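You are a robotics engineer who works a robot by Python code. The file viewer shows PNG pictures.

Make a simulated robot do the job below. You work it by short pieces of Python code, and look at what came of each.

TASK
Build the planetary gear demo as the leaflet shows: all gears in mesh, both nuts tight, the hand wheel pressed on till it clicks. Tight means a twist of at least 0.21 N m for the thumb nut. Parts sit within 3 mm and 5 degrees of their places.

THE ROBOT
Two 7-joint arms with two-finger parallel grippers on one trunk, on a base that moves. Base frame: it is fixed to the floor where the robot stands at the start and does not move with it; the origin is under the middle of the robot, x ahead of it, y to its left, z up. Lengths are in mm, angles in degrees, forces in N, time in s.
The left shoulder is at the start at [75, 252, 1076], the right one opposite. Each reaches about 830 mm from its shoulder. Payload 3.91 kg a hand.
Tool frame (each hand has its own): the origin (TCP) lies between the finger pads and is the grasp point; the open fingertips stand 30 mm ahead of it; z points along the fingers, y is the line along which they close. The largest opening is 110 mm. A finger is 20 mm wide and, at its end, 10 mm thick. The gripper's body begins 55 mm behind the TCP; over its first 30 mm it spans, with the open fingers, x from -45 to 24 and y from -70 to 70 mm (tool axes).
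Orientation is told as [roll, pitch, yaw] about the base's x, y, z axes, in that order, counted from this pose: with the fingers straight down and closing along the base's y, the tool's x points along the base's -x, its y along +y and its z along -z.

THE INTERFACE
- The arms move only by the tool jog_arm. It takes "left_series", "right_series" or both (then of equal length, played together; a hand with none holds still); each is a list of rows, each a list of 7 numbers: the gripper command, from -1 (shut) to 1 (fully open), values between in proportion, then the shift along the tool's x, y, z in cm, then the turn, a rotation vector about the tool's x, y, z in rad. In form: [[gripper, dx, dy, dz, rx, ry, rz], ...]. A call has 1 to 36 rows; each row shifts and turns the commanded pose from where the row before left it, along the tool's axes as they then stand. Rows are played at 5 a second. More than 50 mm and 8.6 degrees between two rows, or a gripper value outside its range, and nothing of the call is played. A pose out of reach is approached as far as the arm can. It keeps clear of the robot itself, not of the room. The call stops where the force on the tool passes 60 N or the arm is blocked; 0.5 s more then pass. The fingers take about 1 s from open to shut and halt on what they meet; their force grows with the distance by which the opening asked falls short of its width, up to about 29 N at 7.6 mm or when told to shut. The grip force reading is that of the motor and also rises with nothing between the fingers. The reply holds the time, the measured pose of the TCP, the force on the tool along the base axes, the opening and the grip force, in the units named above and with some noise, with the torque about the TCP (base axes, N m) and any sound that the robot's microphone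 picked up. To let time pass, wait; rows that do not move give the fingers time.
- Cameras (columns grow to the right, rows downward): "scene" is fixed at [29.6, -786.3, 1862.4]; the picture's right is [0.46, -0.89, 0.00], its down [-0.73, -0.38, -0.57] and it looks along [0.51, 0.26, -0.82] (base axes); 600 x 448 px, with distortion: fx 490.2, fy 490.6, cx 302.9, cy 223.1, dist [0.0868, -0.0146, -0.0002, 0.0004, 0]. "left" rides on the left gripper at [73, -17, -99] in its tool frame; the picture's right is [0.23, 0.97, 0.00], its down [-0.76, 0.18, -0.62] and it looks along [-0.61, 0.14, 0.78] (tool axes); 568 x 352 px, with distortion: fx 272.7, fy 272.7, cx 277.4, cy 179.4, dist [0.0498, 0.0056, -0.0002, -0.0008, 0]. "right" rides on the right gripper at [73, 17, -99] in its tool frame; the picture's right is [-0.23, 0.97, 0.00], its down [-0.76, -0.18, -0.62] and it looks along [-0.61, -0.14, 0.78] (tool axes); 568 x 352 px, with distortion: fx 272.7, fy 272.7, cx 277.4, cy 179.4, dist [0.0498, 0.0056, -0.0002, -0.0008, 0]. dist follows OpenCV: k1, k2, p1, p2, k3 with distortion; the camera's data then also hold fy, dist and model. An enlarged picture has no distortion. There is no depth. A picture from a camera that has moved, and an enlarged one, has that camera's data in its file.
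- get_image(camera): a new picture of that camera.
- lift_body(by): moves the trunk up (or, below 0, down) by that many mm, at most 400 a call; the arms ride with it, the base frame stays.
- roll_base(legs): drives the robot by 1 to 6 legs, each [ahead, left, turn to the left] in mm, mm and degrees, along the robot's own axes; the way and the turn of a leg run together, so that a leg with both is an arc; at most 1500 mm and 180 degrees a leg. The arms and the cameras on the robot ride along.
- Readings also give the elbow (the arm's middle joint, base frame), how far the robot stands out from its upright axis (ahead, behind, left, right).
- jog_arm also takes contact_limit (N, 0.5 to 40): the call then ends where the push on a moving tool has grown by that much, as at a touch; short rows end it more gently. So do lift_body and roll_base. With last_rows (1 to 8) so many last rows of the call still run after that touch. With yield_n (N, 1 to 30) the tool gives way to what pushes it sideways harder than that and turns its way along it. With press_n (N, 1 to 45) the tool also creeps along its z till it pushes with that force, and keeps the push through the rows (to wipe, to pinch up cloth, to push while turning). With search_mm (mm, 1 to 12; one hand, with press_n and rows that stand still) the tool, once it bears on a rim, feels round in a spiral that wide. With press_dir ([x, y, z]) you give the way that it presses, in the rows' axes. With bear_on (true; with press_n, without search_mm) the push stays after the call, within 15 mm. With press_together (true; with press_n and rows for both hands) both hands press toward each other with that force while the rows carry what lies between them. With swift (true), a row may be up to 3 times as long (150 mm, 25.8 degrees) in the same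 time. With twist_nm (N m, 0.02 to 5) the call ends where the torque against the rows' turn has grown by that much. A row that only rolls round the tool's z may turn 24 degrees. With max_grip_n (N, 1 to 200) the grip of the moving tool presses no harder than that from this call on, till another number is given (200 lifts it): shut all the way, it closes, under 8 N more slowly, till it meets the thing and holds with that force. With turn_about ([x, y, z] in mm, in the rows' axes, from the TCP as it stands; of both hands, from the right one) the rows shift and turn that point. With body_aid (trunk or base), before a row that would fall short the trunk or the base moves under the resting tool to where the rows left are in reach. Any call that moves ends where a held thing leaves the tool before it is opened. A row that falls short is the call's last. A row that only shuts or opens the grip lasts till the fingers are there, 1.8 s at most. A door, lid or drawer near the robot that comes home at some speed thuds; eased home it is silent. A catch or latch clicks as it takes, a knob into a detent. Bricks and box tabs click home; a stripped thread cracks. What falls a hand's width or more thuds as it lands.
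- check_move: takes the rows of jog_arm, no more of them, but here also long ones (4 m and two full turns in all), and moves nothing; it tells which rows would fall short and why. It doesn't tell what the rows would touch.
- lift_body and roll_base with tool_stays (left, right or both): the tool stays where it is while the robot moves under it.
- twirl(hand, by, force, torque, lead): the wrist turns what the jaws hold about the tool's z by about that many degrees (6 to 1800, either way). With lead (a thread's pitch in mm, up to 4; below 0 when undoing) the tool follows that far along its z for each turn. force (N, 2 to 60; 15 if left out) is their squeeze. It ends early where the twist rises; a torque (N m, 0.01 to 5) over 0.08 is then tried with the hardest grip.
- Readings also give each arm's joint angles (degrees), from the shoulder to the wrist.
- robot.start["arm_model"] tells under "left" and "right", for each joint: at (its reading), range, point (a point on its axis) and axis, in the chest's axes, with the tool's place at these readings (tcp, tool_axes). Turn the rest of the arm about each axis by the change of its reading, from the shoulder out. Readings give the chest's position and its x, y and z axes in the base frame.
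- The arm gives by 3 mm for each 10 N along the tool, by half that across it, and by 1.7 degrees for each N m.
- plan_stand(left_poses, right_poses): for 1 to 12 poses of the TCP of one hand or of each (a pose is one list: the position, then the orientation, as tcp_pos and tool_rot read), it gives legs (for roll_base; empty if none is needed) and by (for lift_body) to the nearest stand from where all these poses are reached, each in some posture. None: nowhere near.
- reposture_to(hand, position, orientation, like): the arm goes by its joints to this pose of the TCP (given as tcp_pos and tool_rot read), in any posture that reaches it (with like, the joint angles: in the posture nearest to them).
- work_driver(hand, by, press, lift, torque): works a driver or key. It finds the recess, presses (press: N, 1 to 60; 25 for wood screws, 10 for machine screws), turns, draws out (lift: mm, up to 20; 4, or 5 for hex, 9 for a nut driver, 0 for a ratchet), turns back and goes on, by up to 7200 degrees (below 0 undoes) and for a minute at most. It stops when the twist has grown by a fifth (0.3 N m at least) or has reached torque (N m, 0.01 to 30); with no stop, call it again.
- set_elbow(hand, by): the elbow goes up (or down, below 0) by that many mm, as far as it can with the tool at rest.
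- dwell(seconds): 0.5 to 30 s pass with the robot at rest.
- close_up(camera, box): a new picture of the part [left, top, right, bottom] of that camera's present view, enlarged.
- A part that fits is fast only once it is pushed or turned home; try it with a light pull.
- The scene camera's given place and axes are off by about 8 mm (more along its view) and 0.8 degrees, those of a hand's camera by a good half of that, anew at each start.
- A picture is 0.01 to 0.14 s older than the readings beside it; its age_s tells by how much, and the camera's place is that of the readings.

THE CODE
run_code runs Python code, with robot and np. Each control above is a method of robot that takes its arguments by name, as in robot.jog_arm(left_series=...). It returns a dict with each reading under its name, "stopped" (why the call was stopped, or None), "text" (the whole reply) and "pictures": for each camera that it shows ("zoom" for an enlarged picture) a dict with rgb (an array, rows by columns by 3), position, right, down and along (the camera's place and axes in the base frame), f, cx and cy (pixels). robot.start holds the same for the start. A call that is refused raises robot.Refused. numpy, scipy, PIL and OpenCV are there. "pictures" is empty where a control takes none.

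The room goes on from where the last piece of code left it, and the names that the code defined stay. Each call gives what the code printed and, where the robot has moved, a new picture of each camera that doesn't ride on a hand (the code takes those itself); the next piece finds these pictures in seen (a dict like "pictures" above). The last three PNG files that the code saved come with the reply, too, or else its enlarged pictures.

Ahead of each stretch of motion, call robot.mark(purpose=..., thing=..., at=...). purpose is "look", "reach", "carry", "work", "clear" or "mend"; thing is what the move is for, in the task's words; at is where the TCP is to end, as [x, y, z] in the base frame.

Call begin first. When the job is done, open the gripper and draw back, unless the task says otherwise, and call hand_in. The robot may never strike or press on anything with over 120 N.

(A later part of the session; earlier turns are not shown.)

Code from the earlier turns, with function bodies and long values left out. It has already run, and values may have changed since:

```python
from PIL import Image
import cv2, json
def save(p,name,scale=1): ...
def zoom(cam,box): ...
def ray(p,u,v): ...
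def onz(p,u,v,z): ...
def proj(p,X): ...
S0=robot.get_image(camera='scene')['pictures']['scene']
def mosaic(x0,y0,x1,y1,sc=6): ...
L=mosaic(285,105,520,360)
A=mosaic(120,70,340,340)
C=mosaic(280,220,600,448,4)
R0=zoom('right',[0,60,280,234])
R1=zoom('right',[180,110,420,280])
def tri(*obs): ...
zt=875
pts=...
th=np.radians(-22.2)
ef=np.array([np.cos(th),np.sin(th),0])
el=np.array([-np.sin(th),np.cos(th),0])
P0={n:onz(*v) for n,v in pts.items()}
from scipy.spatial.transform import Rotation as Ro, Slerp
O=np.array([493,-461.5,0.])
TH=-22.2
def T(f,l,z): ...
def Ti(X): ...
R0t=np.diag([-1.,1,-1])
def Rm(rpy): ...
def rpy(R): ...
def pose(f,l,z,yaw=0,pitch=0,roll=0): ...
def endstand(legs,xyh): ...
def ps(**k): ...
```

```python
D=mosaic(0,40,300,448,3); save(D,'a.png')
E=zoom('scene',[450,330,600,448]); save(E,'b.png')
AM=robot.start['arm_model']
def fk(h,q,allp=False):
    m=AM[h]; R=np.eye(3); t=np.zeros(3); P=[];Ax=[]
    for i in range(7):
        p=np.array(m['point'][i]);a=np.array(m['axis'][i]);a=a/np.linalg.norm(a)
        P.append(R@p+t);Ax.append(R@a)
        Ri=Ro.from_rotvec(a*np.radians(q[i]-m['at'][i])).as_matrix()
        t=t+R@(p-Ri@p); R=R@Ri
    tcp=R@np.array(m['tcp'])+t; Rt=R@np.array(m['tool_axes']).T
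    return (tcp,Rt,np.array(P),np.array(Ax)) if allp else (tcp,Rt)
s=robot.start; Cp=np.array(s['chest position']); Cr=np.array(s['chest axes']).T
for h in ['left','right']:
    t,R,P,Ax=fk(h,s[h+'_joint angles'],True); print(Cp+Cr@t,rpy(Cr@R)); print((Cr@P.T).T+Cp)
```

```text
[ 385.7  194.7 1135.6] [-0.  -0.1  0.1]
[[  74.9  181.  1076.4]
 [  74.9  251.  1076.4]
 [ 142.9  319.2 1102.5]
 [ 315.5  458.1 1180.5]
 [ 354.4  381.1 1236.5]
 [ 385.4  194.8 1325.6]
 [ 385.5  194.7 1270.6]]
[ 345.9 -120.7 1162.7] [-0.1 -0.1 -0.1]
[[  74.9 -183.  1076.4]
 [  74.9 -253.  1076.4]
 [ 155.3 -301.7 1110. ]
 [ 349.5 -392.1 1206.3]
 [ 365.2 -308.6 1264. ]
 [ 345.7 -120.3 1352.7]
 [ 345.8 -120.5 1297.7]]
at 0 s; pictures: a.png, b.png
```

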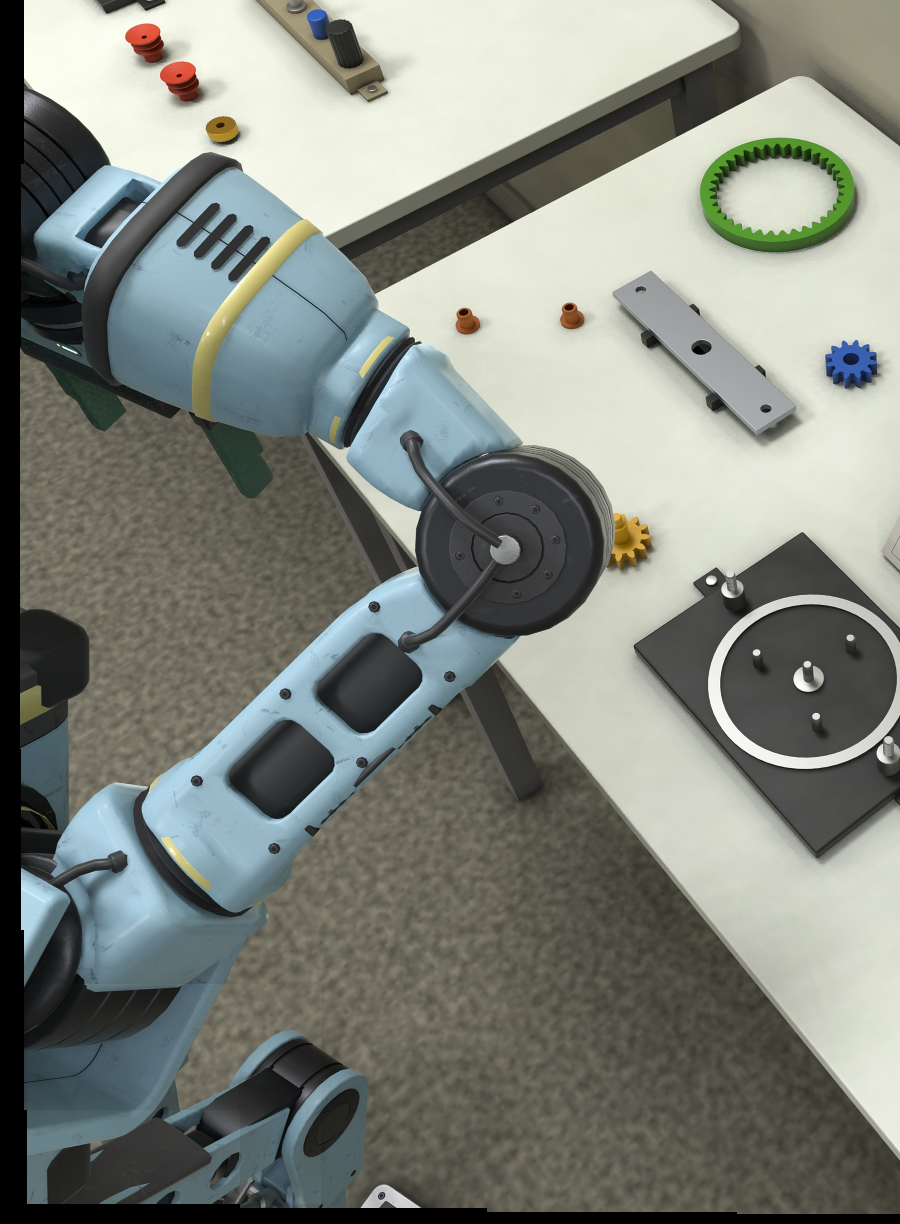

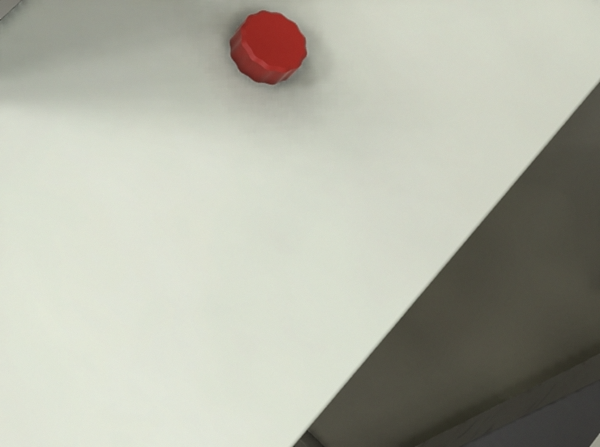

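```python
print('leg foot',Ti(onz(D,527,792,0)))
for q4 in [2,10,20,30,40,60,90,120,135,144]:
    q=list(AM['left']['at']);q[3]=q4; t,R,P,Ax=fk('left',q,True); print(q4,round(np.linalg.norm(P[5]-P[1])),end='; ')
print()
b1=pose(-3,499,910,30);b2=pose(73,442,910,30);b3=pose(293,149,910,-60);pl=pose(0,0,920,-20);p1=pose(-105,256,910,30);p2=pose(231,231,910);sun=pose(-32,201,920);ring=pose(260,415,910,-60);br=pose(135,324,915,-90)
ps(left_poses=[b1,b2,b3,pl,p1,p2,sun,ring,br])
ps(left_poses=[b1,b2,b3,pl,p1,p2])
ps(left_poses=[b1,b2,b3,pl,p2])
ps(left_poses=[pl,sun,ring,br])
ps(left_poses=[pl,sun,ring,br],right_poses=[pose(-54,-309,910),pose(273,-462,910),pose(0,-90,940),pose(0,0,950)])
for f in [400,450,500,550,600]:
    print(f);ps(left_poses=[pose(f,250,910)],right_poses=[pose(f,-250,910)])
```

```text
leg foot [-130.9  542.6    0. ]
2 641; 10 643; 20 641; 30 634; 40 622; 60 584; 90 495; 120 373; 135 301; 144 256; 
legs: [[150.0, -150.0, 0.0], [0.0, 0.0, -90.0]]
by: -200.0
   -> [-439.8  159.8  -68. ]
legs: [[150.0, -150.0, 0.0], [0.0, 0.0, -90.0]]
by: -200.0
   -> [-439.8  159.8  -68. ]
legs: [[225.0, -300.0, 0.0], [0.0, 0.0, -30.0]]
by: 0.0
   -> [-314.1   48.8   -8. ]
legs: [[225.0, -150.0, 0.0], [0.0, 0.0, -30.0]]
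by: 0.0
   -> [-370.2  187.8   -8. ]
legs: None
by: None
400
legs: None
by: None
450
legs: None
by: None
500
legs: None
by: None
550
legs: None
by: None
600
legs: None
by: None
at 0 s; pictures: scene
```

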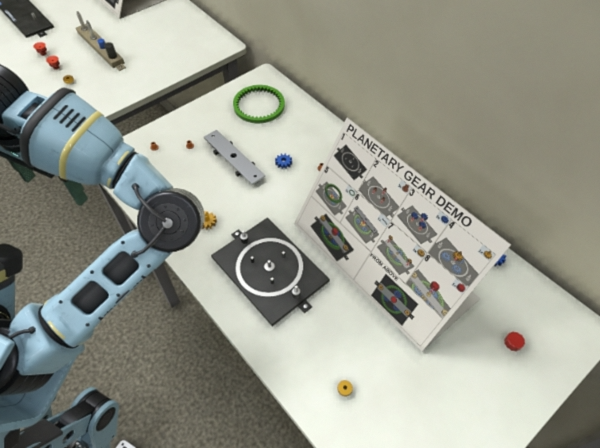

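```python
def ps2(cur=None,**k):
    r=robot.plan_stand(**k)
    return None if r.get('legs') is None else (endstand(r['legs'],cur or robot.start['robot x, y, heading']),r['by'])
for f in [330,380,420,460,500,560,650]:
    print(f,ps2(left_poses=[pose(f,400,910)]),ps2(right_poses=[pose(f,250,910)]),ps2(left_poses=[pose(f,500,910)],right_poses=[pose(f,200,910)]))
```

```text
330 (array([-272.6,  146.4,   -8. ]), 0.0) (array([-328.8,  285.5,   22. ]), 0.0) (array([-231.2,  244. ,    7. ]), 100.0)
380 (array([-328.8,  285.5,  -38. ]), 0.0) (array([-328.8,  285.5,   37. ]), 0.0) (array([-231.2,  244. ,    7. ]), 100.0)
420 (array([-328.8,  285.5,  -38. ]), 0.0) (array([-328.8,  285.5,   52. ]), 100.0) None
460 (array([-328.8,  285.5,  -38. ]), 0.0) (array([-328.8,  285.5,   52. ]), 100.0) None
500 (array([-300.7,  215.9,  -38. ]), 100.0) (array([-328.8,  285.5,   52. ]), 100.0) None
560 None None None
650 None None None
at 0 s; pictures: scene
```

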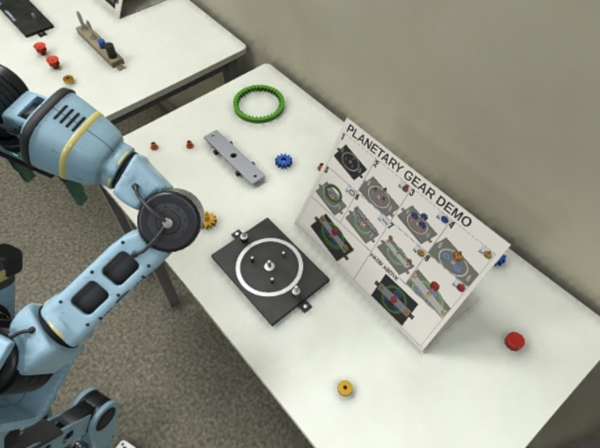

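```python
ST=dict(robot.start)
def cur(h): return np.array(ST[h+'_tcp_pos'],float),Rm(ST[h+'_tool_rot'])
def RT(yaw=0,pitch=0,roll=0): return Rm([roll,pitch,yaw+TH])
def mkrows(p,R,poses):
    rows=[]
    for (q,Q,g) in poses:
        rows.append([float(np.clip(g,-1,1))]+[float(x) for x in R.T@(q-p)/10]+[float(x) for x in Ro.from_matrix(R.T@Q).as_rotvec()]); p,R=q,Q
    return rows
def G(w): return w/55-1
def virt(stand,p,R):
    # pose as it would lie to the robot if the robot were at stand
    x,y,hd=ST['robot x, y, heading']; Rz=Ro.from_euler('z',hd-(stand[2]+TH),degrees=True).as_matrix()
    return Rz@(p-T(stand[0],stand[1],0))+np.array([x,y,0]),Rz@R
def chk(h,wps,stand=None):
    ps_=[(*(virt(stand,p,R) if stand else (p,R)),0) for p,R in wps]
    r=robot.check_move(**{h+'_series':mkrows(*cur(h),ps_)}); return r['text']
st=(-400,-170,-3)
for n,(f,l,y) in dict(b1=(-3,499,30),b2=(73,442,30),b3=(293,149,-60),p1=(-105,256,30),p2=(231,231,0),sun=(-32,201,20),pinL=(-21,36,0),pinR=(-21,-36,0)).items():
    print(n,chk('left',[(T(f,l,1000),RT(y)),(T(f,l,908),RT(y))],st))
p,R=cur('left')
for x in [640,660,680,700,720]: print(x,chk('left',[(np.array([x,250,910]),R)]))
for x in [380,360,340,320,300]: print(x,chk('left',[(np.array([x,250,910]),R)]))
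```

```text
b1 left hand would fall short: row 1 (row 1: joint 1, 6 at its end (1 is at the shoulder); short by 223.0 mm and 14.0 degrees; another posture of the arm reaches the last pose; with body_aid the robot looks for a place from which the rows are in reach)
b2 every row is in reach
b3 every row is in reach
p1 every row is in reach
p2 every row is in reach
sun every row is in reach
pinL every row is in reach
pinR every row is in reach
640 every row is in reach
660 every row is in reach
680 every row is in reach
700 every row is in reach
720 left hand would fall short: row 1 (row 1: the arm is stretched; short by 5.0 mm and 0.0 degrees; the last pose is in reach with the trunk moved by -50.0 mm; with body_aid the robot looks for a place from which the rows are in reach)
380 every row is in reach
360 every row is in reach
340 every row is in reach
320 left hand would fall short: row 1 (row 1: joint 4 at its end (1 is at the shoulder); short by 22.0 mm and 0.0 degrees; the last pose is in reach with the trunk moved by 50.0 mm; with body_aid the robot looks for a place from which the rows are in reach)
300 left hand would fall short: row 1 (row 1: joint 4 at its end (1 is at the shoulder); short by 54.0 mm and 0.0 degrees; the last pose is in reach with the trunk moved by 100.0 mm; with body_aid the robot looks for a place from which the rows are in reach)
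at 0 s; pictures: scene
```

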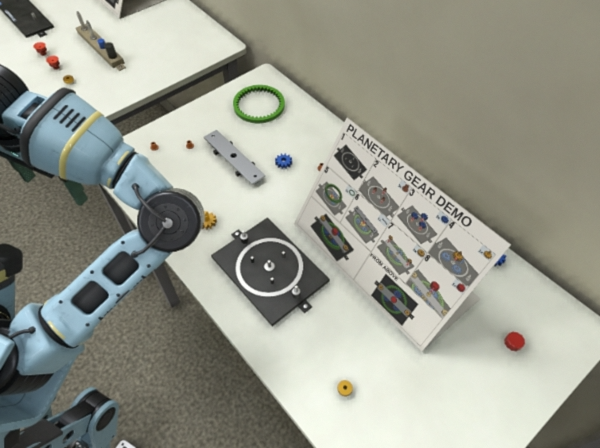

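```python
from scipy.optimize import least_squares
def upd(r):
    for k,v in r.items():
        if k!='pictures': ST[k]=v
    return r
def legto(st):
    xyh=ST['robot x, y, heading']
    return [float(x) for x in least_squares(lambda v:endstand([v],xyh)-np.array(st),[100,0,0]).x]
def stand(): return endstand([],ST['robot x, y, heading'])
stA=(-350,50,0)
okk=True
for n,(f,l,y) in dict(b1=(-3,499,20),b2=(73,442,10),b3=(293,149,-60),p2=(231,231,-20),pinL=(-21,36,-30),pinR=(-21,-36,-30)).items():
    t=chk('left',[(T(30,250,960),RT(0)),(T(f,l,950),RT(y)),(T(f,l,908),RT(y))],stA); print(n,t)
print(legto(stA))
```

```text
b1 every row is in reach
b2 every row is in reach
b3 every row is in reach
p2 every row is in reach
pinL every row is in reach
pinR left hand would fall short: row 2, 3 (row 2: the arm would meet the other arm; short by 72.0 mm and 8.0 degrees; the last pose is in reach with the trunk moved by 50.0 mm; with body_aid the robot looks for a place from which the rows are in reach)
[244.5592514961088, -244.9903844416333, -21.999999999999982]
at 0 s; pictures: scene
```

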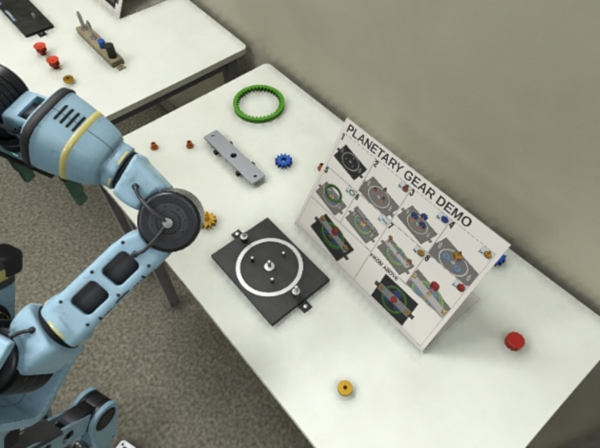

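```python
def mark(purpose,thing,at): robot.mark(purpose=purpose,thing=thing,at=[float(x) for x in at])
mark('reach','bush',T(35,245,1134))
r=upd(robot.roll_base(legs=[legto(stA)])); print(r['text']); print(stand())
def cam(c): return robot.get_image(camera=c)['pictures'][c]
pl0=cam('left');pr0=cam('right');save(pl0,'a.png',2);save(pr0,'b.png',2)
```

```text
time: 2.9
left_tcp_pos: [622.4, -250.1, 1135.4]
left_tool_rot: [-0.1, 0.0, -22.0]
left_wrist_force: [-0.9, 0.2, -0.1]
left_ft_torque: [-0.01, 0.01, 0.0]
left_width: 110.3
left_finger_force: 0.1
left_joint angles: [142.3, 43.1, -68.0, 113.4, 121.1, -115.2, 80.6]
left_elbow: [656.9, 22.4, 1180.2]
right_tcp_pos: [466.2, -527.8, 1163.4]
right_tool_rot: [-0.1, -0.1, -22.2]
right_wrist_force: [-0.6, -0.3, 0.2]
right_ft_torque: [0.0, -0.04, -0.02]
right_width: 109.9
right_finger_force: 0.0
right_joint angles: [144.1, 29.2, -62.6, 111.8, -54.0, 115.1, -84.0]
right_elbow: [367.1, -779.5, 1205.7]
trunk travel left (down, up): [-340.0, 174.0]
robot x, y, heading: [190.5, -290.9, -21.7]
stands out: [431.0, 309.0, 533.0, 463.0]
chest position: [244.7, -306.8, 1085.4]
chest axes: [[0.7911, -0.3222, -0.52], [0.3769, 0.9263, -0.0006], [0.4818, -0.1955, 0.8542]]
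[-344.5   43.7    0.5]
at 3 s; pictures: scene, a.png, b.png
```

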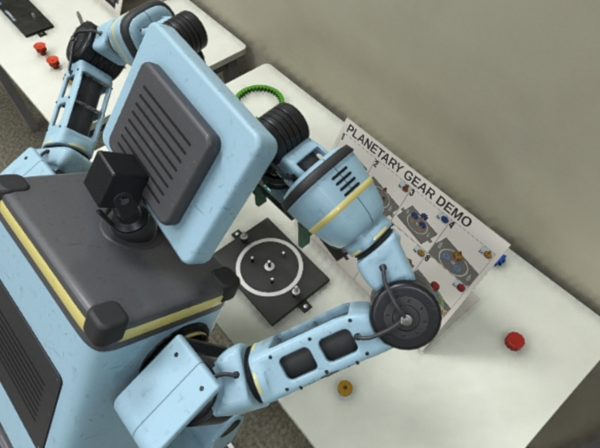

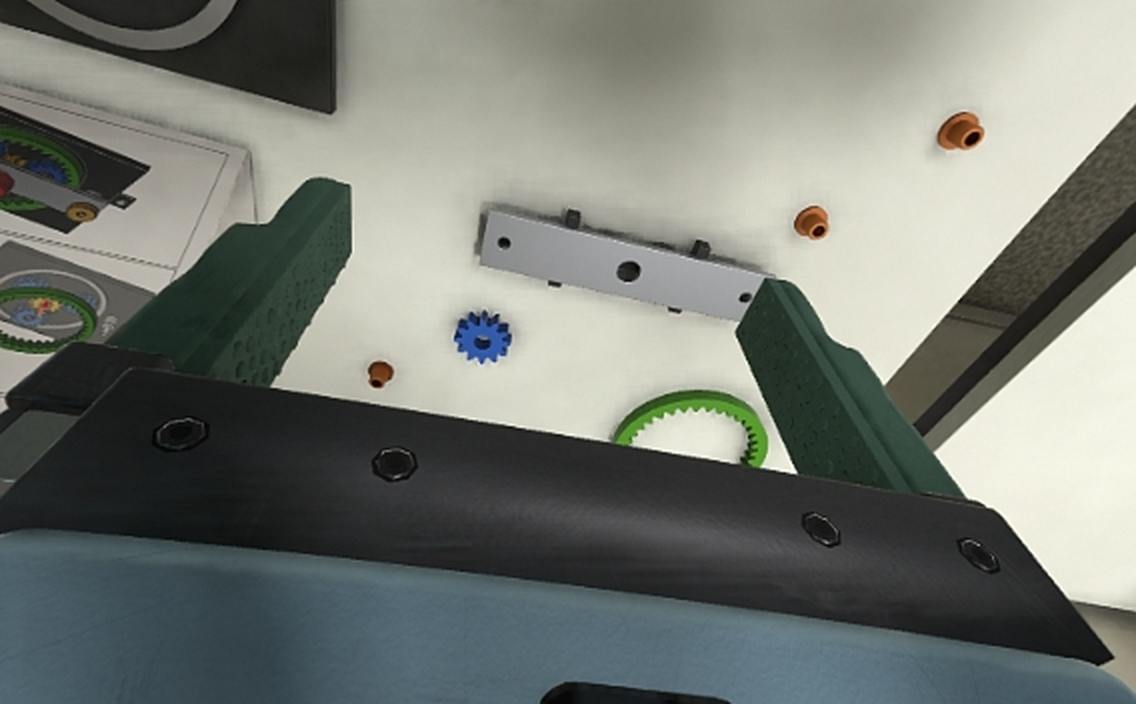

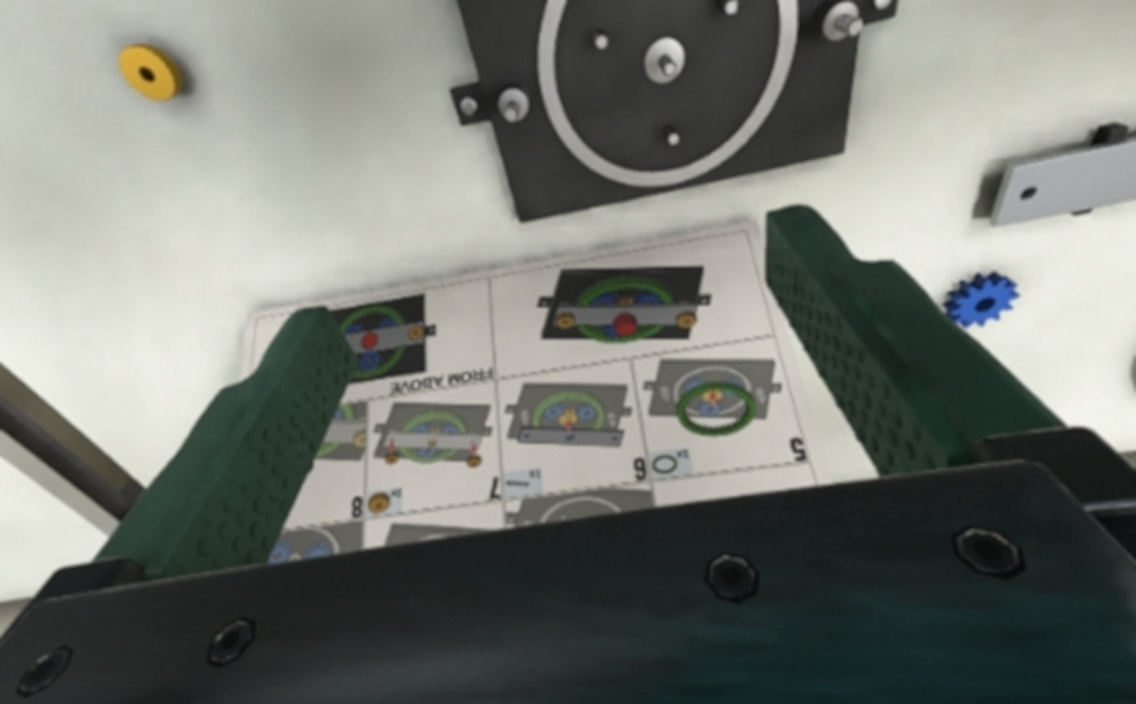

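```python
from PIL import ImageDraw
SZ={'left':(568,352),'right':(568,352),'scene':(600,448)}
def zat(c,u,v,k=6):
    W,H=SZ[c];w,h=W/k,H/k
    x=min(max(0,u-w/2),W-w);y=min(max(0,v-h/2),H-h)
    return zoom(c,[x,y,x+w,y+h])
def nrm(p,u,v):
    o,d=ray(p,u,v); B=np.array([p['right'],p['down'],p['along']]).T; c=np.linalg.solve(B,d); return c[:2]/c[2]
def crop(p,x,y,n,f):
    # virtual pinhole picture n x n with focal f centred on normalised x,y
    s=f/p['f'];cx=n/2-x*f;cy=n/2-y*f
    a=cv2.warpAffine(p['rgb'],np.array([[s,0,cx-s*p['cx']],[0,s,cy-s*p['cy']]]),(n,n),flags=cv2.INTER_CUBIC)
    q={k:p[k] for k in ['position','right','down','along']};q.update(f=f,cx=cx,cy=cy,rgb=a);return q
def montage(c,base,items,name,n=300,mag=12,cols=4):
    tiles={}; rowsn=(len(items)+cols-1)//cols; im=Image.new('RGB',(cols*n,rowsn*n)); dr=ImageDraw.Draw(im)
    for i,(k,(u,v)) in enumerate(items.items()):
        q=crop(zat(c,u,v),*nrm(base,u,v),n,base['f']*mag); x0,y0=(i%cols)*n,(i//cols)*n
        im.paste(Image.fromarray(q['rgb']),(x0,y0)); dr.text((x0+4,y0+4),k,fill=(255,0,255)); dr.rectangle([x0,y0,x0+n,y0+n],outline=(255,0,255)); q['off']=(x0,y0); tiles[k]=q
    im.save(name); return tiles
tl0=montage('left',pl0,{k:(u/2,v/2) for k,(u,v) in dict(b1=(966,134),b2=(815,226),b3=(379,378),p2=(483,342),brC=(628,270),brR=(504,242),brL=(745,297),cFL=(331,113),tipA=(345,185),tipB=(350,250),tipC=(768,280),tipD=(737,330)).items()},'a.png')
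tr0=montage('right',pr0,{k:(u/2,v/2) for k,(u,v) in dict(pinC=(666,64),pinR=(601,41),pinF=(673,138),studR=(511,110),studL=(850,25),screwR=(468,105),cFL=(844,152),cFR=(520,221),brR=(1029,192),nut=(147,74),p2=(985,304),pinL=(731,10)).items()},'b.png')
r=robot.get_image(camera='left');print(r.keys(),r['text'],r['pictures']['left']['position'],pl0['position'])
```

```text
dict_keys(['stopped', 'text', 'taken', 'pictures']) taken [ 547.8 -238.4 1234.4] [ 547.8 -238.4 1234.4]
at 3 s; pictures: a.png, b.png
```

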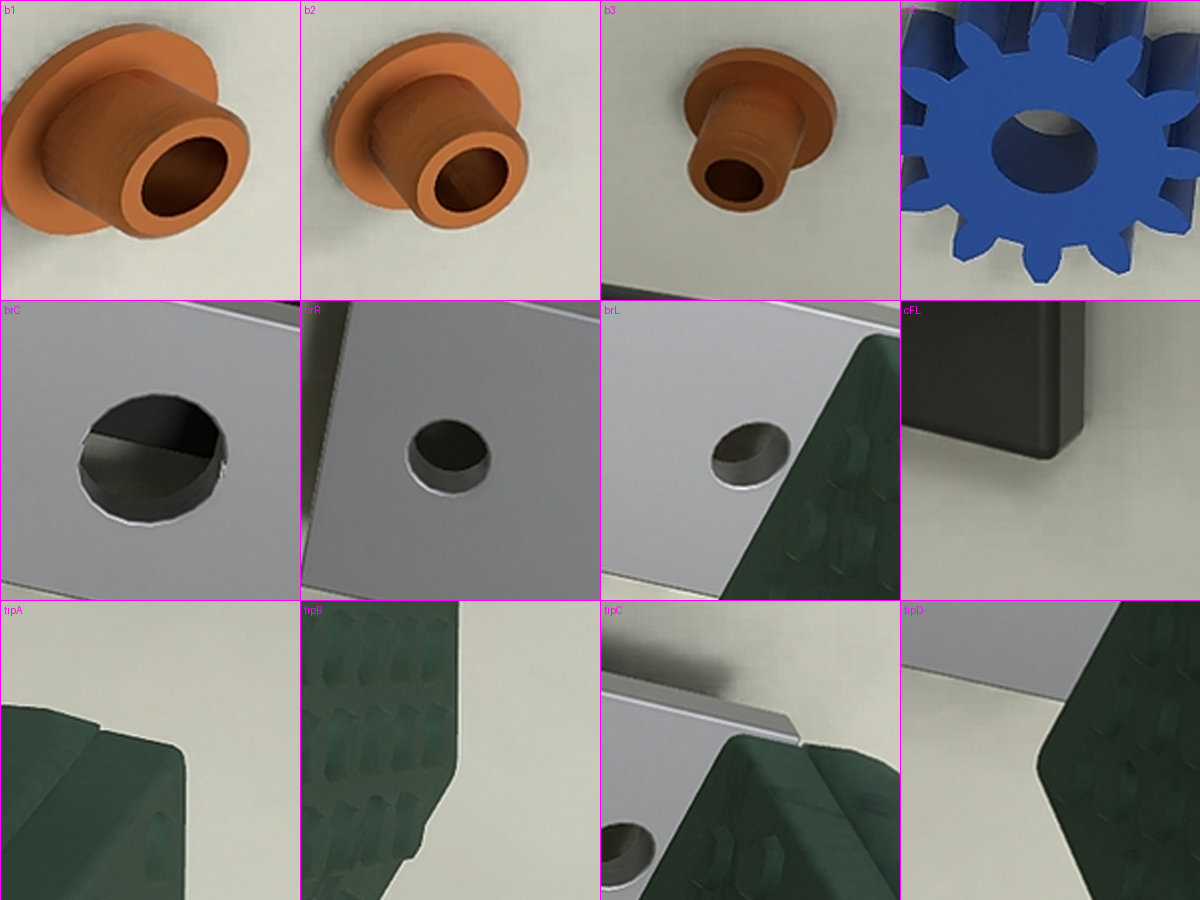

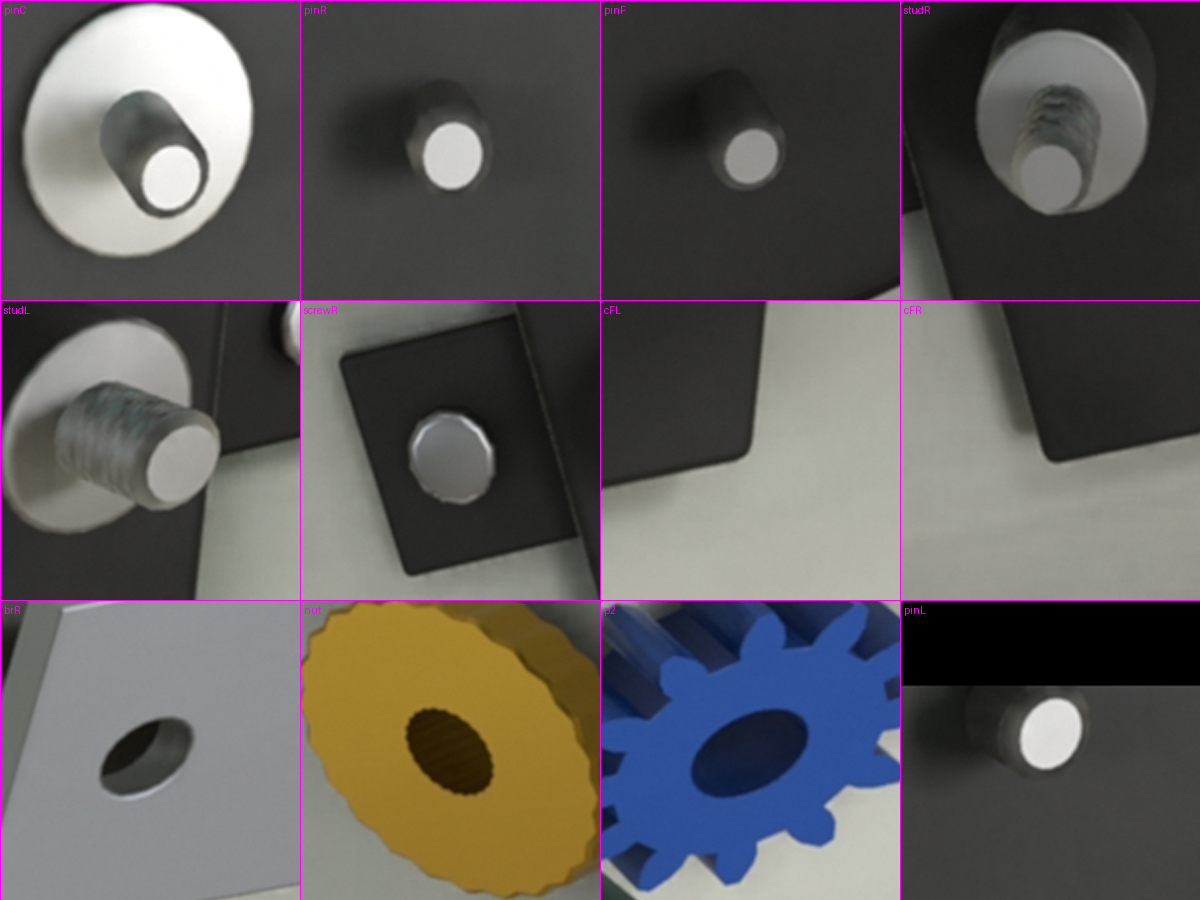

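```python
def montage_from(items,name,n=300,cols=4):
    tiles={}; rowsn=(len(items)+cols-1)//cols; im=Image.new('RGB',(cols*n,rowsn*n)); dr=ImageDraw.Draw(im)
    for i,(k,(p,u,v,f)) in enumerate(items.items()):
        q=crop(p,*nrm(p,u,v),n,f); x0,y0=(i%cols)*n,(i//cols)*n
        im.paste(Image.fromarray(q['rgb']),(x0,y0)); dr.text((x0+4,y0+4),k,fill=(255,0,255)); dr.rectangle([x0,y0,x0+n,y0+n],outline=(255,0,255)); q['off']=(x0,y0); tiles[k]=q
    im.save(name); return tiles
it={k:(A,u,v,490.2*18) for k,(u,v) in dict(b1=(207,444),b2=(417,433),b3=(1209,566),p2=(981,538),brC=(682,514),brR=(811,636),brL=(561,399),pinC=(894,1148),pinR=(911,1252),pinL=(793,1125),pinF=(980,1095),studR=(1057,1299),studL=(740,968),screwR=(1113,1415),screwL=(702,980)).items()}
it['nut']=(C,259,662,490.2*18)
ts0=montage_from(it,'a.png')
tr0b=montage('right',pr0,{k:(u/2,v/2) for k,(u,v) in dict(tipA=(325,311),tipB=(357,362),tipC=(768,214),tipD=(768,280)).items()},'b.png')
```

```text
at 3 s; pictures: a.png, b.png
```

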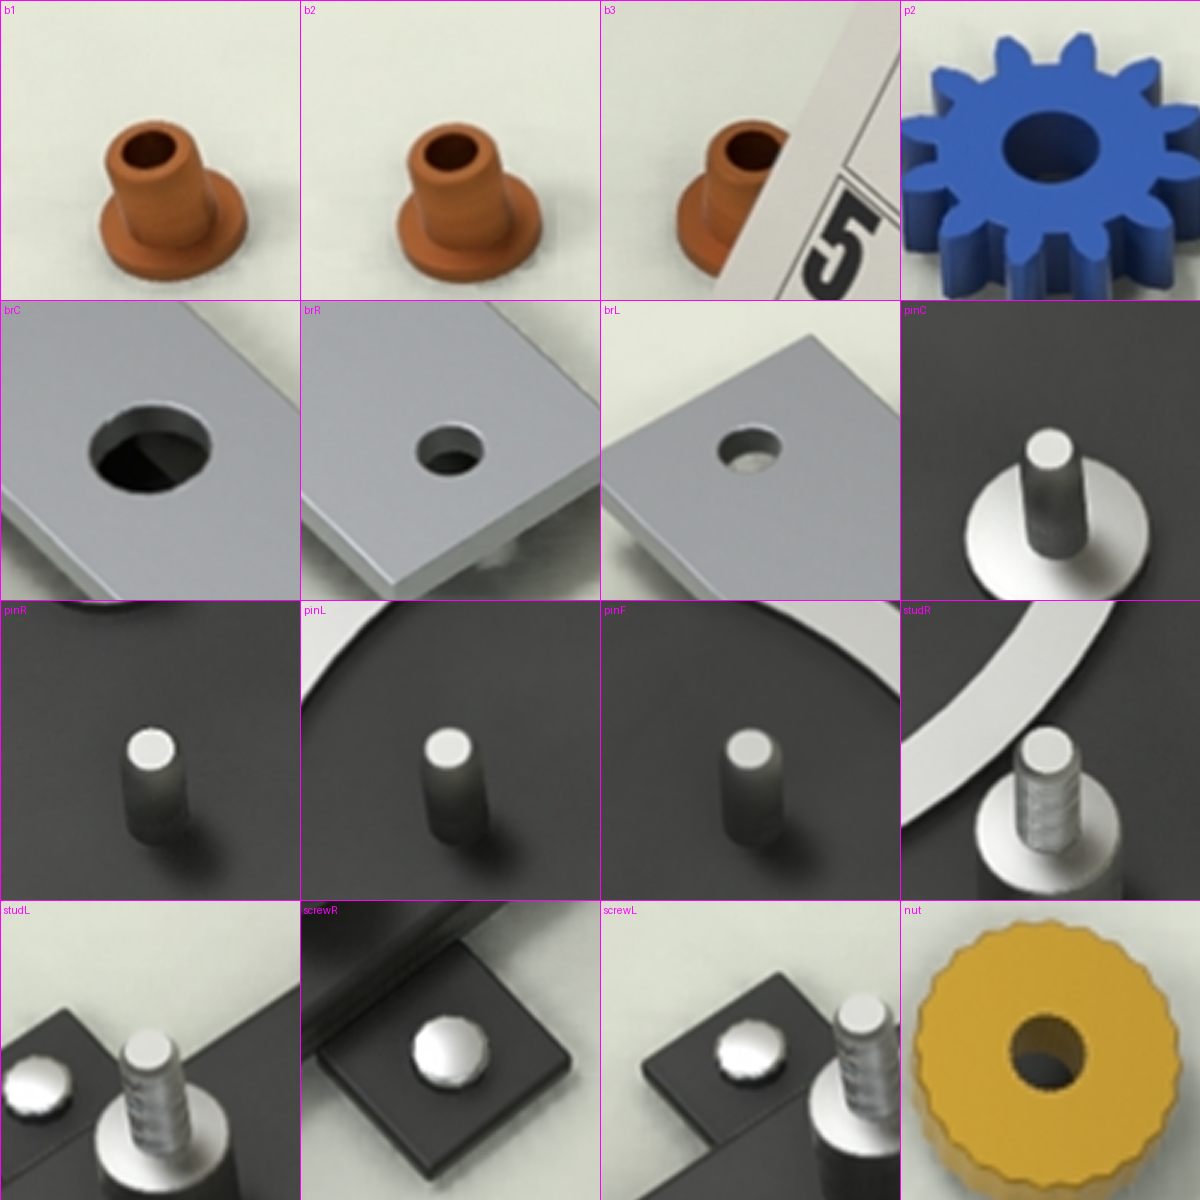

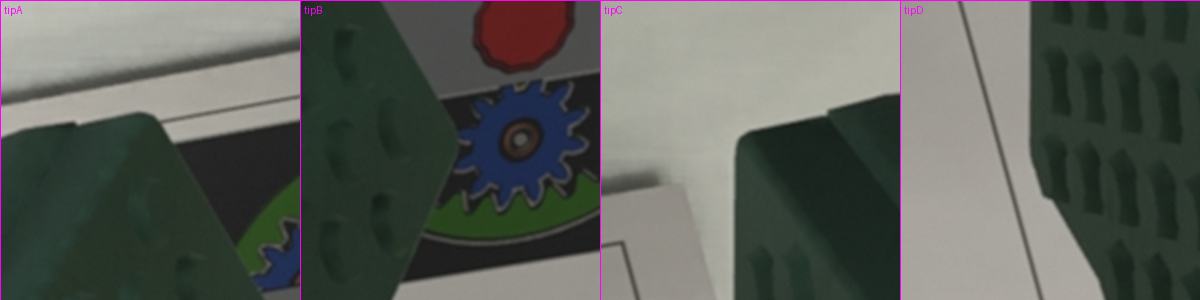

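```python
np.set_printoptions(precision=2,suppress=True,linewidth=160)
def axes(p):
    B=np.array([p['right'],p['down'],p['along']]).T; U,_,Vt=np.linalg.svd(B); return U@Vt
# nominal mounts
MT={}
for h,p in [('left',pl0),('right',pr0)]:
    t,R=cur(h); print(h,R.T@(p['position']-t),(R.T@axes(p)).T.round(4).tolist())
for h,sg in [('left',-1),('right',1)]:
    al=np.array([-0.6075,-0.1422*sg,0.7815]);al/=np.linalg.norm(al); ri=np.cross(al,[0,0,1]);ri/=np.linalg.norm(ri); 
    MT[h]=(np.array([73.4,17.1*sg,-99.2]),np.array([ri,np.cross(al,ri),al]).T); print(MT[h][1].T)
VIEWS={};OBS=[];TOBS=[]
def addview(vn,c,p): VIEWS[vn]=(c,np.array(p['position'],float),axes(p))
def addobs(vn,c,tiles,d,sig=0.0004):
    for k,(u,v) in d.items():
        q=tiles[k]; addview(vn,c,q); OBS.append((vn,k,nrm(q,u-q['off'][0],v-q['off'][1]),sig))
addobs('s','scene',ts0,dict(b1=(148.5,149),b2=(451,152),b3=(753,150),p2=(1051,147),brC=(150,448),brR=(450,450),brL=(749.5,450),pinC=(1049,449),pinR=(151,749),pinL=(448,747),pinF=(749,748),studR=(1046.5,749),studL=(147,1049),nut=(1048,1052)),0.0002)
addobs('l0','left',tl0,dict(b1=(184.5,176.5),b2=(471.5,179),b3=(733.5,180.5),p2=(1044.5,151),brC=(152,459),brR=(449,457),brL=(751,456)))
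addobs('r0','right',tr0,dict(pinC=(171,177.5),pinR=(452.5,155.5),pinF=(751,156.5),studR=(1051,177),studL=(182,464),brR=(147,758),nut=(450,751.5),p2=(750,753),pinL=(1051,733.5)))
addview('r00','right',R0)
for k,(p,u,v) in dict(studR=(R0,119,510),pinC=(R0,382,516),pinR=(R0,285,457),pinL=(R0,469,481),b1=(R1,883,434),b2=(R1,719,524),brC=(R1,470,575),brR=(R1,292,557),p1=(R1,398,155)).items():
    OBS.append(('r00',k,nrm(p,u/2-0.25,v/2-0.25),0.0015))
for h,tl,d,w in [('left',tl0,dict(tipA=(186,748),tipB=(457,773),tipC=(732,732),tipD=(1034,766)),110.2),('right',tr0b,dict(tipA=(153,110),tipB=(462,146),tipC=(735,135),tipD=(1030,160)),110.0)]:
    for k,(u,v) in d.items():
        q=tl[k]; TOBS.append((h,{'tipA':(1,-w/2),'tipB':(-1,-w/2),'tipC':(1,w/2),'tipD':(-1,w/2)}[k],nrm(q,u-q['off'][0],v-q['off'][1])))
SAMEZ=[['b1','b2','b3'],['brC','brR','brL'],['pinR','pinL','pinF'],['studR','studL'],['p1','p2']]
CAL={c:np.zeros(6) for c in SZ};PT={};VO={}
def ba(verbose=True):
    names=sorted({o[1] for o in OBS}); vs=[v for v in VIEWS if VIEWS[v][0]!='scene']; cs=list(SZ)
    for n in names:
        if n not in PT:
            o=[o for o in OBS if o[1]==n][0]; c,t,B=VIEWS[o[0]]; d=B@np.r_[o[2],1]; PT[n]=t+d*(895-t[2])/d[2]
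    x0=np.r_[np.concatenate([CAL[c] for c in cs]),10,30,np.concatenate([VO.get(v,np.zeros(6)) for v in vs]),np.concatenate([PT[n] for n in names])]
    def un(x):
        cal={c:x[6*i:6*i+6] for i,c in enumerate(cs)}; vo={v:x[20+6*i:26+6*i] for i,v in enumerate(vs)}; k=20+6*len(vs)
        return cal,x[18],x[19],vo,{n:x[k+3*i:k+3*i+3] for i,n in enumerate(names)}
    def res(x):
        cal,hw,tz,vo,pt=un(x); r=[]; pc={}
        Rc={c:Ro.from_rotvec(np.radians(cal[c][3:])).as_matrix() for c in cs}
        for v,(c,t,B) in VIEWS.items():
            t2=t+B@cal[c][:3];B2=B@Rc[c]
            if v in vo: t2=t2+vo[v][:3];B2=Ro.from_rotvec(np.radians(vo[v][3:])).as_matrix()@B2
            pc[v]=(t2,B2)
        for v,n,xy,sg in OBS:
            c=pc[v][1].T@(pt[n]-pc[v][0]); r+=list((c[:2]/c[2]-xy)/sg)
        for h,(sx,y),xy in TOBS:
            t,B=MT[h]; c=(B@Rc[h]).T@(np.array([sx*hw,y,tz])-t-B@cal[h][:3]); r+=list((c[:2]/c[2]-xy)/0.0015)
        for c in cs: r+=list(cal[c][:3]/(8 if c=='scene' else 3))+list(cal[c][3:]/(0.7 if c=='scene' else 0.4))
        r+=[(hw-10)/1,(tz-30)/0.5]
        for v in vs: r+=list(vo[v][:3]/0.4)+list(vo[v][3:]/0.05)
        for g in SAMEZ:
            g=[n for n in g if n in pt]
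            for n in g[1:]: r.append((pt[n][2]-pt[g[0]][2])/0.1)
        for n in names: r.append((pt[n][2]-900)/100)
        return np.array(r)
    s=least_squares(res,x0,loss='soft_l1',f_scale=2); cal,hw,tz,vo,pt=un(s.x); CAL.update(cal);VO.update(vo);PT.update(pt)
    sd=un(np.sqrt(np.diag(np.linalg.inv(s.jac.T@s.jac))))
    if verbose:
        print('cost',s.cost,'hw',hw,'tz',tz)
        for c in cs: print(c,cal[c],sd[0][c])
        for n in names: print(n,Ti(pt[n]),sd[4][n])
        for v in vs: print(v,vo[v])
        rr=s.fun
        print('big',[(o[0],o[1],rr[2*i:2*i+2].round(1)) for i,o in enumerate(OBS) if np.abs(rr[2*i:2*i+2]).max()>2.5]); print('tips',rr[2*len(OBS):2*len(OBS)+2*len(TOBS)])
ba()
```

```text
left [ 73.55 -17.27 -98.97] [[0.2269, 0.9739, -0.0012], [-0.7612, 0.1766, -0.624], [-0.6075, 0.1424, 0.7814]]
right [ 73.86  18.22 -98.76] [[-0.2267, 0.974, 0.0], [-0.7621, -0.1773, -0.6227], [-0.6065, -0.1412, 0.7825]]
[[ 0.23  0.97 -0.  ]
 [-0.76  0.18 -0.62]
 [-0.61  0.14  0.78]]
[[-0.23  0.97  0.  ]
 [-0.76 -0.18 -0.62]
 [-0.61 -0.14  0.78]]
cost 10.935281779212627 hw 9.571049659649262 tz 29.860926430619635
left [-1.81  3.9  -0.49  0.15  0.04 -0.2 ] [0.51 0.71 0.49 0.24 0.16 0.08]
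right [ 3.52 -5.2   8.32 -0.06 -0.09  0.03] [0.32 0.48 0.47 0.14 0.11 0.08]
scene [-2.12  5.31  4.31  0.13  0.71  0.64] [2.38 3.19 2.73 0.18 0.12 0.1 ]
b1 [ 17.46 505.11 874.72] [1.11 1.1  1.13]
b2 [ 93.52 446.9  874.73] [1.24 0.93 1.14]
b3 [312.59 146.96 874.72] [1.65 0.85 1.13]
brC [155.01 326.69 874.93] [1.31 0.68 1.06]
brL [156.2  421.71 874.92] [1.47 0.88 1.06]
brR [154.   231.67 874.93] [1.2  0.62 1.05]
nut [ -49.32 -312.55  871.82] [0.96 1.11 1.44]
p1 [-99.02 258.88 870.89] [1.03 0.9  1.15]
p2 [249.4  229.97 870.89] [1.5  0.73 1.15]
pinC [ 11.73  -1.35 892.83] [0.89 0.54 1.26]
pinF [ 53.72  -1.93 886.91] [1.02 0.57 1.2 ]
pinL [ -8.89  35.34 886.91] [0.88 0.53 1.2 ]
pinR [ -9.75 -37.57 886.91] [0.85 0.57 1.2 ]
studL [ 12.87  93.77 907.9 ] [0.96 0.58 1.23]
studR [ 10.72 -96.46 907.9 ] [0.84 0.65 1.22]
l0 [ 0.01  0.01  0.05  0.    0.   -0.  ]
r0 [ 0.01 -0.02 -0.06 -0.   -0.01 -0.  ]
r00 [-0.01  0.01  0.03 -0.01  0.01  0.01]
big []
tips [-0.08  0.2  -0.    0.17 -0.06 -0.01  0.11 -0.38 -0.1  -0.03  0.18 -0.79 -0.04 -0.15  0.06  0.85]
at 3 s; pictures: none, as the robot has not moved
```

```python
def cp(p,c):
    q=dict(p);B=axes(p);q['position']=np.array(p['position'])+B@CAL[c][:3];B2=B@Ro.from_rotvec(np.radians(CAL[c][3:])).as_matrix()
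    q['right'],q['down'],q['along']=B2.T; return q
def tool(h,p=None):
    p=p or cam(h); R=axes(p)@MT[h][1].T; return np.array(p['position'])-R@MT[h][0],R
def circ(c,r,z=None,n=72):
    a=np.linspace(0,2*np.pi,n,endpoint=False); return np.stack([c[0]+r*np.cos(a),c[1]+r*np.sin(a),np.full(n,c[2] if z is None else z)],1)
def over(q,c,curves,s=2):
    im=Image.fromarray(q['rgb']).resize((int(q['rgb'].shape[1]*s),int(q['rgb'].shape[0]*s)),Image.BICUBIC);dr=ImageDraw.Draw(im);qq=cp(q,c)
    for i,cv in enumerate(curves):
        for u,v in (proj(qq,cv)+0.5)*s-0.5: dr.ellipse([u-0.8,v-0.8,u+0.8,v+0.8],fill=[(0,255,255),(255,0,255),(255,255,0),(255,0,0),(0,255,0)][i%5])
    return im
def grid(ims,name,cols=3):
    w=max(i.width for i in ims);h=max(i.height for i in ims);im=Image.new('RGB',(w*min(cols,len(ims)),h*((len(ims)+cols-1)//cols)))
    for k,i in enumerate(ims): im.paste(i,((k%cols)*w,(k//cols)*h))
    im.save(name)
def look(c,X,mm=40,n=500):
    # sharp picture about mm wide around point X
    b=cam(c); bb=cp(b,c); u,v=proj(bb,X)[0]; d=(np.array(X)-bb['position'])@bb['along']; f=n*d/mm
    k=float(np.clip(SZ[c][1]/(mm/d*b['f'])*0.97,1,6)); return crop(zat(c,u,v,k),*nrm(b,u,v),n,f)
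ims=[]
b=PT['b1'];ims.append(over(look('left',b-[0,0,8],36),'left',[circ(b,4.2),circ(b,7,b[2]-14),circ(b,11,b[2]-14),circ(b,11,b[2]-16)],1.2))
b=PT['p2'];ims.append(over(look('left',b-[0,0,6],60),'left',[circ(b,7.2),circ(b,7.2,b[2]-12),circ(b,24.5),circ(b,24.5,b[2]-12)],1.2))
b=PT['pinC'];ims.append(over(look('scene',b-[0,0,10],36),'scene',[circ(b,3),circ(b,4,b[2]-20),circ(b,11,b[2]-20),circ(b,11,b[2]-22)],1.2))
b=PT['pinR'];ims.append(over(look('scene',b-[0,0,10],36),'scene',[circ(b,3),circ(b,4,b[2]-16)],1.2))
b=PT['studR'];ims.append(over(look('scene',b-[0,0,18],40),'scene',[circ(b,3),circ(b,4,b[2]-17),circ(b,9,b[2]-17),circ(b,9,b[2]-37)],1.2))
b=PT['brC'];ims.append(over(look('left',b,50),'left',[circ(b,8.5),circ(b,8.5,b[2]-6)],1.2))
grid(ims,'a.png')
```

```text
at 3 s; pictures: a.png
```

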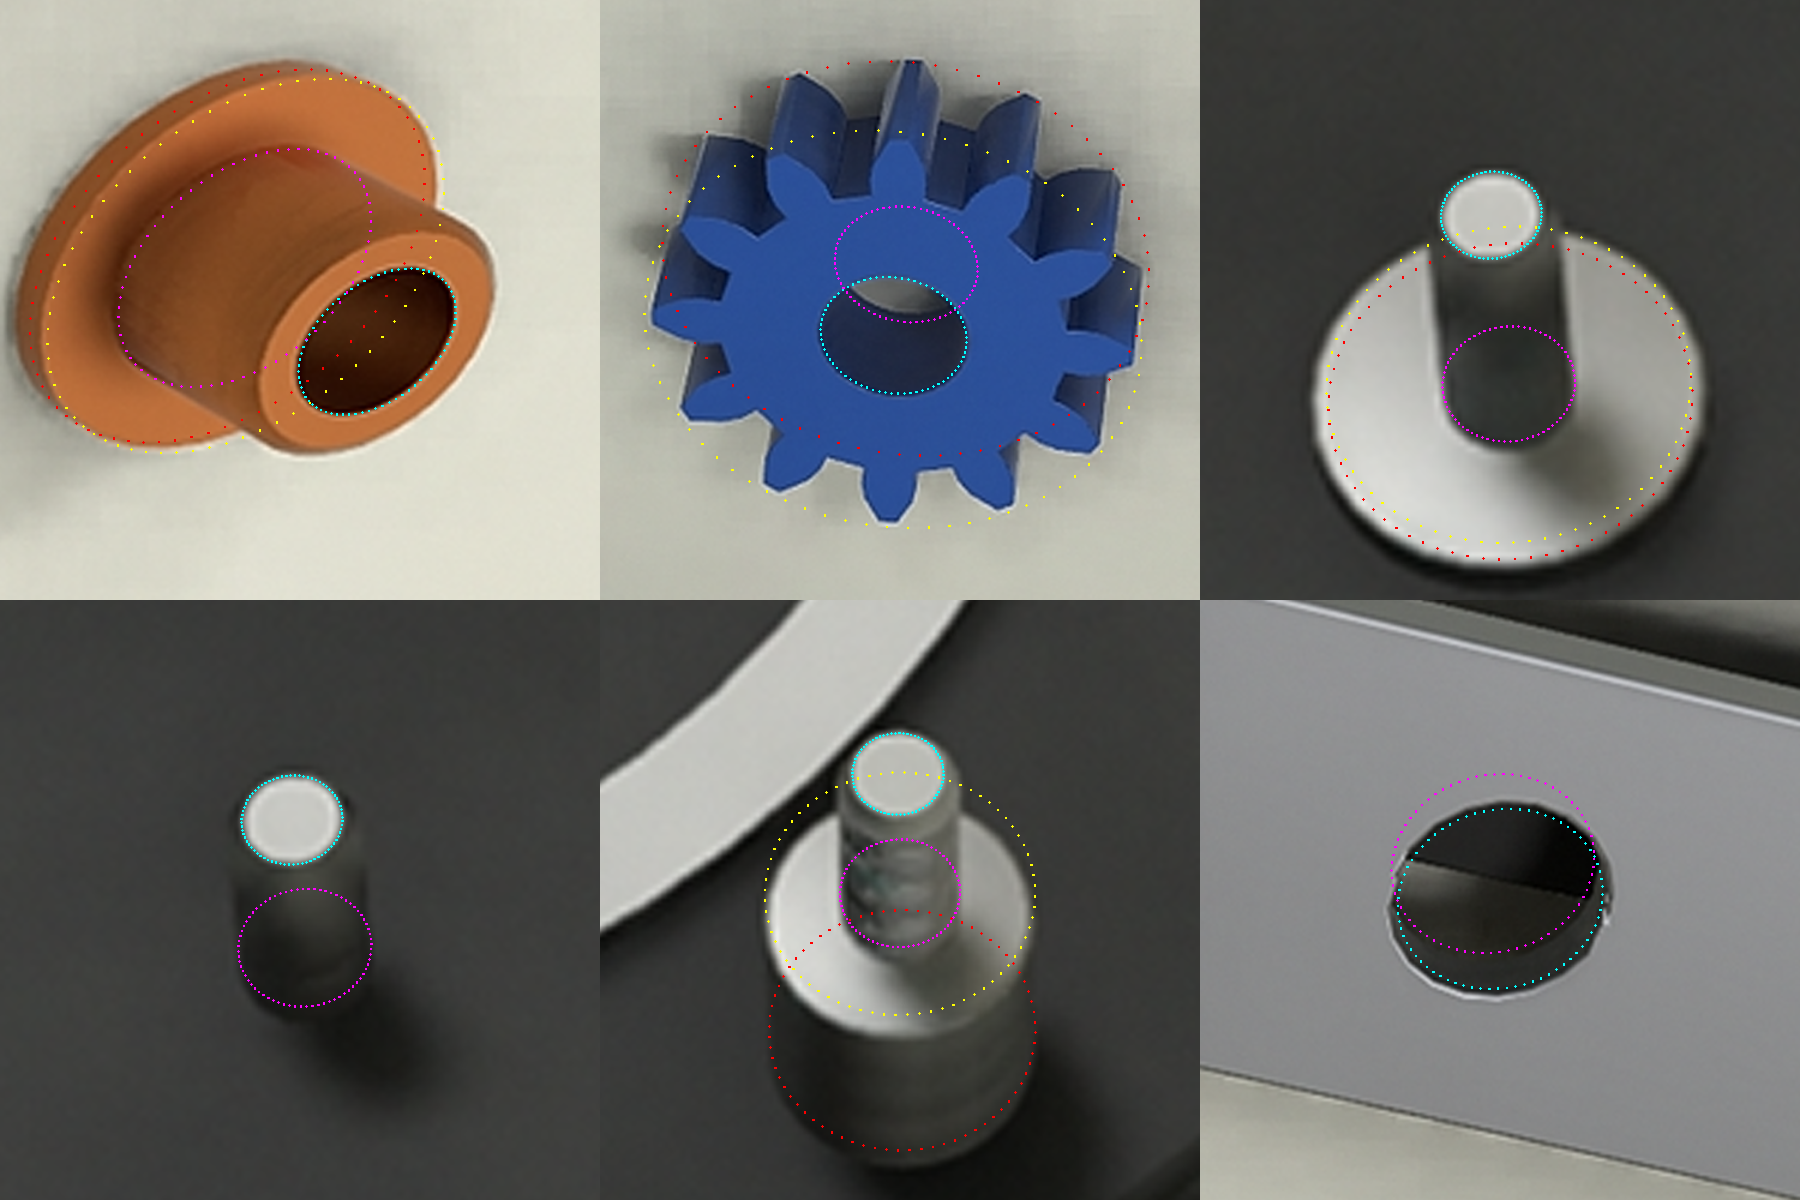

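```python
from scipy.interpolate import PchipInterpolator
GR={'left':1.0,'right':1.0}
def path(p,R,wps,blend=40):
    # polyline with rounded corners, dense samples
    P=[p]+[np.array(w[0],float) for w in wps]; Rs=[R]+[w[1] for w in wps]
    L=[max(np.linalg.norm(P[i+1]-P[i]),np.degrees(Ro.from_matrix(Rs[i].T@Rs[i+1]).magnitude())*5.8,1e-3) for i in range(len(P)-1)]
    S=np.r_[0,np.cumsum(L)]; s=np.linspace(0,S[-1],600); P=np.array(P)
    X=np.stack([np.interp(s,S,P[:,k]) for k in range(3)],1)
    for i in range(1,len(P)-1):
        b=min(blend,L[i-1]*0.5,L[i]*0.5); m=np.abs(s-S[i])<b; t=((s[m]-S[i]+b)/(2*b))[:,None]
        a=P[i]+(P[i-1]-P[i])*b/L[i-1]; c=P[i]+(P[i+1]-P[i])*b/L[i]; X[m]=(1-t)**2*a+2*t*(1-t)*P[i]+t*t*c
    return s,X,Slerp(S,Ro.from_matrix(np.array(Rs)))
def prof(n):
    v=np.ones(n); k=min(2,(n-1)//2)
    for i in range(k): v[i]=v[-1-i]=(i+1)/(k+1)
    return np.cumsum(v)/v.sum()
def nrows(Lp,step):
    n=1
    while np.diff(np.r_[0,prof(n)]).max()*Lp>step: n+=1
    return n
def plan(h,wps,g=None,step=44,n=None,blend=40,start=None,gfrom=0.0):
    p,R=start or tool(h); s,X,sl=path(p,R,wps,blend); n=n or nrows(s[-1],step); g0=GR[h]; g=g0 if g is None else g
    ss=np.minimum(prof(n)*s[-1],s[-1])
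    return mkrows(p,R,[(np.array([np.interp(a,s,X[:,k]) for k in range(3)]),sl(a).as_matrix(),g if a/s[-1]>=gfrom else g0) for a in ss])
LOG=[]
def rep(r,hs):
    for h in hs:
        p,R=tool(h); LOG.append((h,p,R,np.array(r[h+'_tcp_pos']),r[h+'_tool_rot']))
        print(h,'t',r['time'],'tab',Ti(p),'rot',rpy(R)-[0,0,TH],'read-cam',np.array(r[h+'_tcp_pos'])-p,'F',r[h+'_wrist_force'],'M',r[h+'_ft_torque'],'w',r[h+'_width'],r[h+'_finger_force'],'\n   q',r[h+'_joint angles'],'elbow',Ti(r[h+'_elbow']).round(),'chest z',r['chest position'][2])
    known=('time','left_','right_','trunk travel','robot x','stands out','chest ')
    ex=[l for l in r['text'].splitlines() if not l.startswith(known)]
    if ex or r['stopped']: print('  !!',r['stopped'],ex)
def jog(rows,**k):
    r=upd(robot.jog_arm(**{h+'_series':v for h,v in rows.items()},**k))
    for h,v in rows.items(): GR[h]=v[-1][0]
    rep(r,rows); return r
def check(rows): 
    t=robot.check_move(**{h+'_series':v for h,v in rows.items()})['text']; 
    if t!='every row is in reach': print(t)
    return t=='every row is in reach'
def at(X,z): return np.array([X[0],X[1],z],float)
ZT=857
wl=[(at(PT['b1'],975),RT(0)),(at(PT['b1'],925),RT(0))]
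rl=plan('left',wl,G(34)); rr=plan('right',[(T(30,-290,1140),RT(25))],G(70),n=len(rl))
print(len(rl))
if check(dict(left=rl,right=rr)):
    mark('reach','bush',wl[-1][0]); r=jog(dict(left=rl,right=rr)); print(Ti(wl[-1][0]))
    pl1=cam('left'); save(pl1,'a.png',2); pr1=cam('right'); save(pr1,'b.png',2)
```

```text
11
left t 5.6 tab [ 19.89 504.53 924.92] rot [-0.03 -0.02  0.06] read-cam [-0.85 -1.02 -0.62] F [0.3, 1.0, 0.0] M [0.02, -0.02, -0.02] w 34.3 0.1 
   q [126.0, 93.1, -87.1, 123.6, 94.0, -96.5, 30.8] elbow [-258.  635. 1079.] chest z 1087.4
right t 5.6 tab [  30.17 -291.49 1140.09] rot [ 0.09 -0.17 24.88] read-cam [-0.1  -1.52 -1.19] F [-0.4, 0.0, 0.9] M [0.0, 0.02, -0.02] w 69.8 0.0 
   q [164.0, 66.3, -92.9, 113.3, -57.9, 115.0, -150.9] elbow [-149. -498. 1185.] chest z 1087.4
  !! None ["left joints allow a turn about the tool's z of: [200.0, -140.0]", "right joints allow a turn about the tool's z of: [320.0, -20.0]"]
[ 17.46 505.11 925.  ]
at 6 s; pictures: scene, a.png, b.png
```

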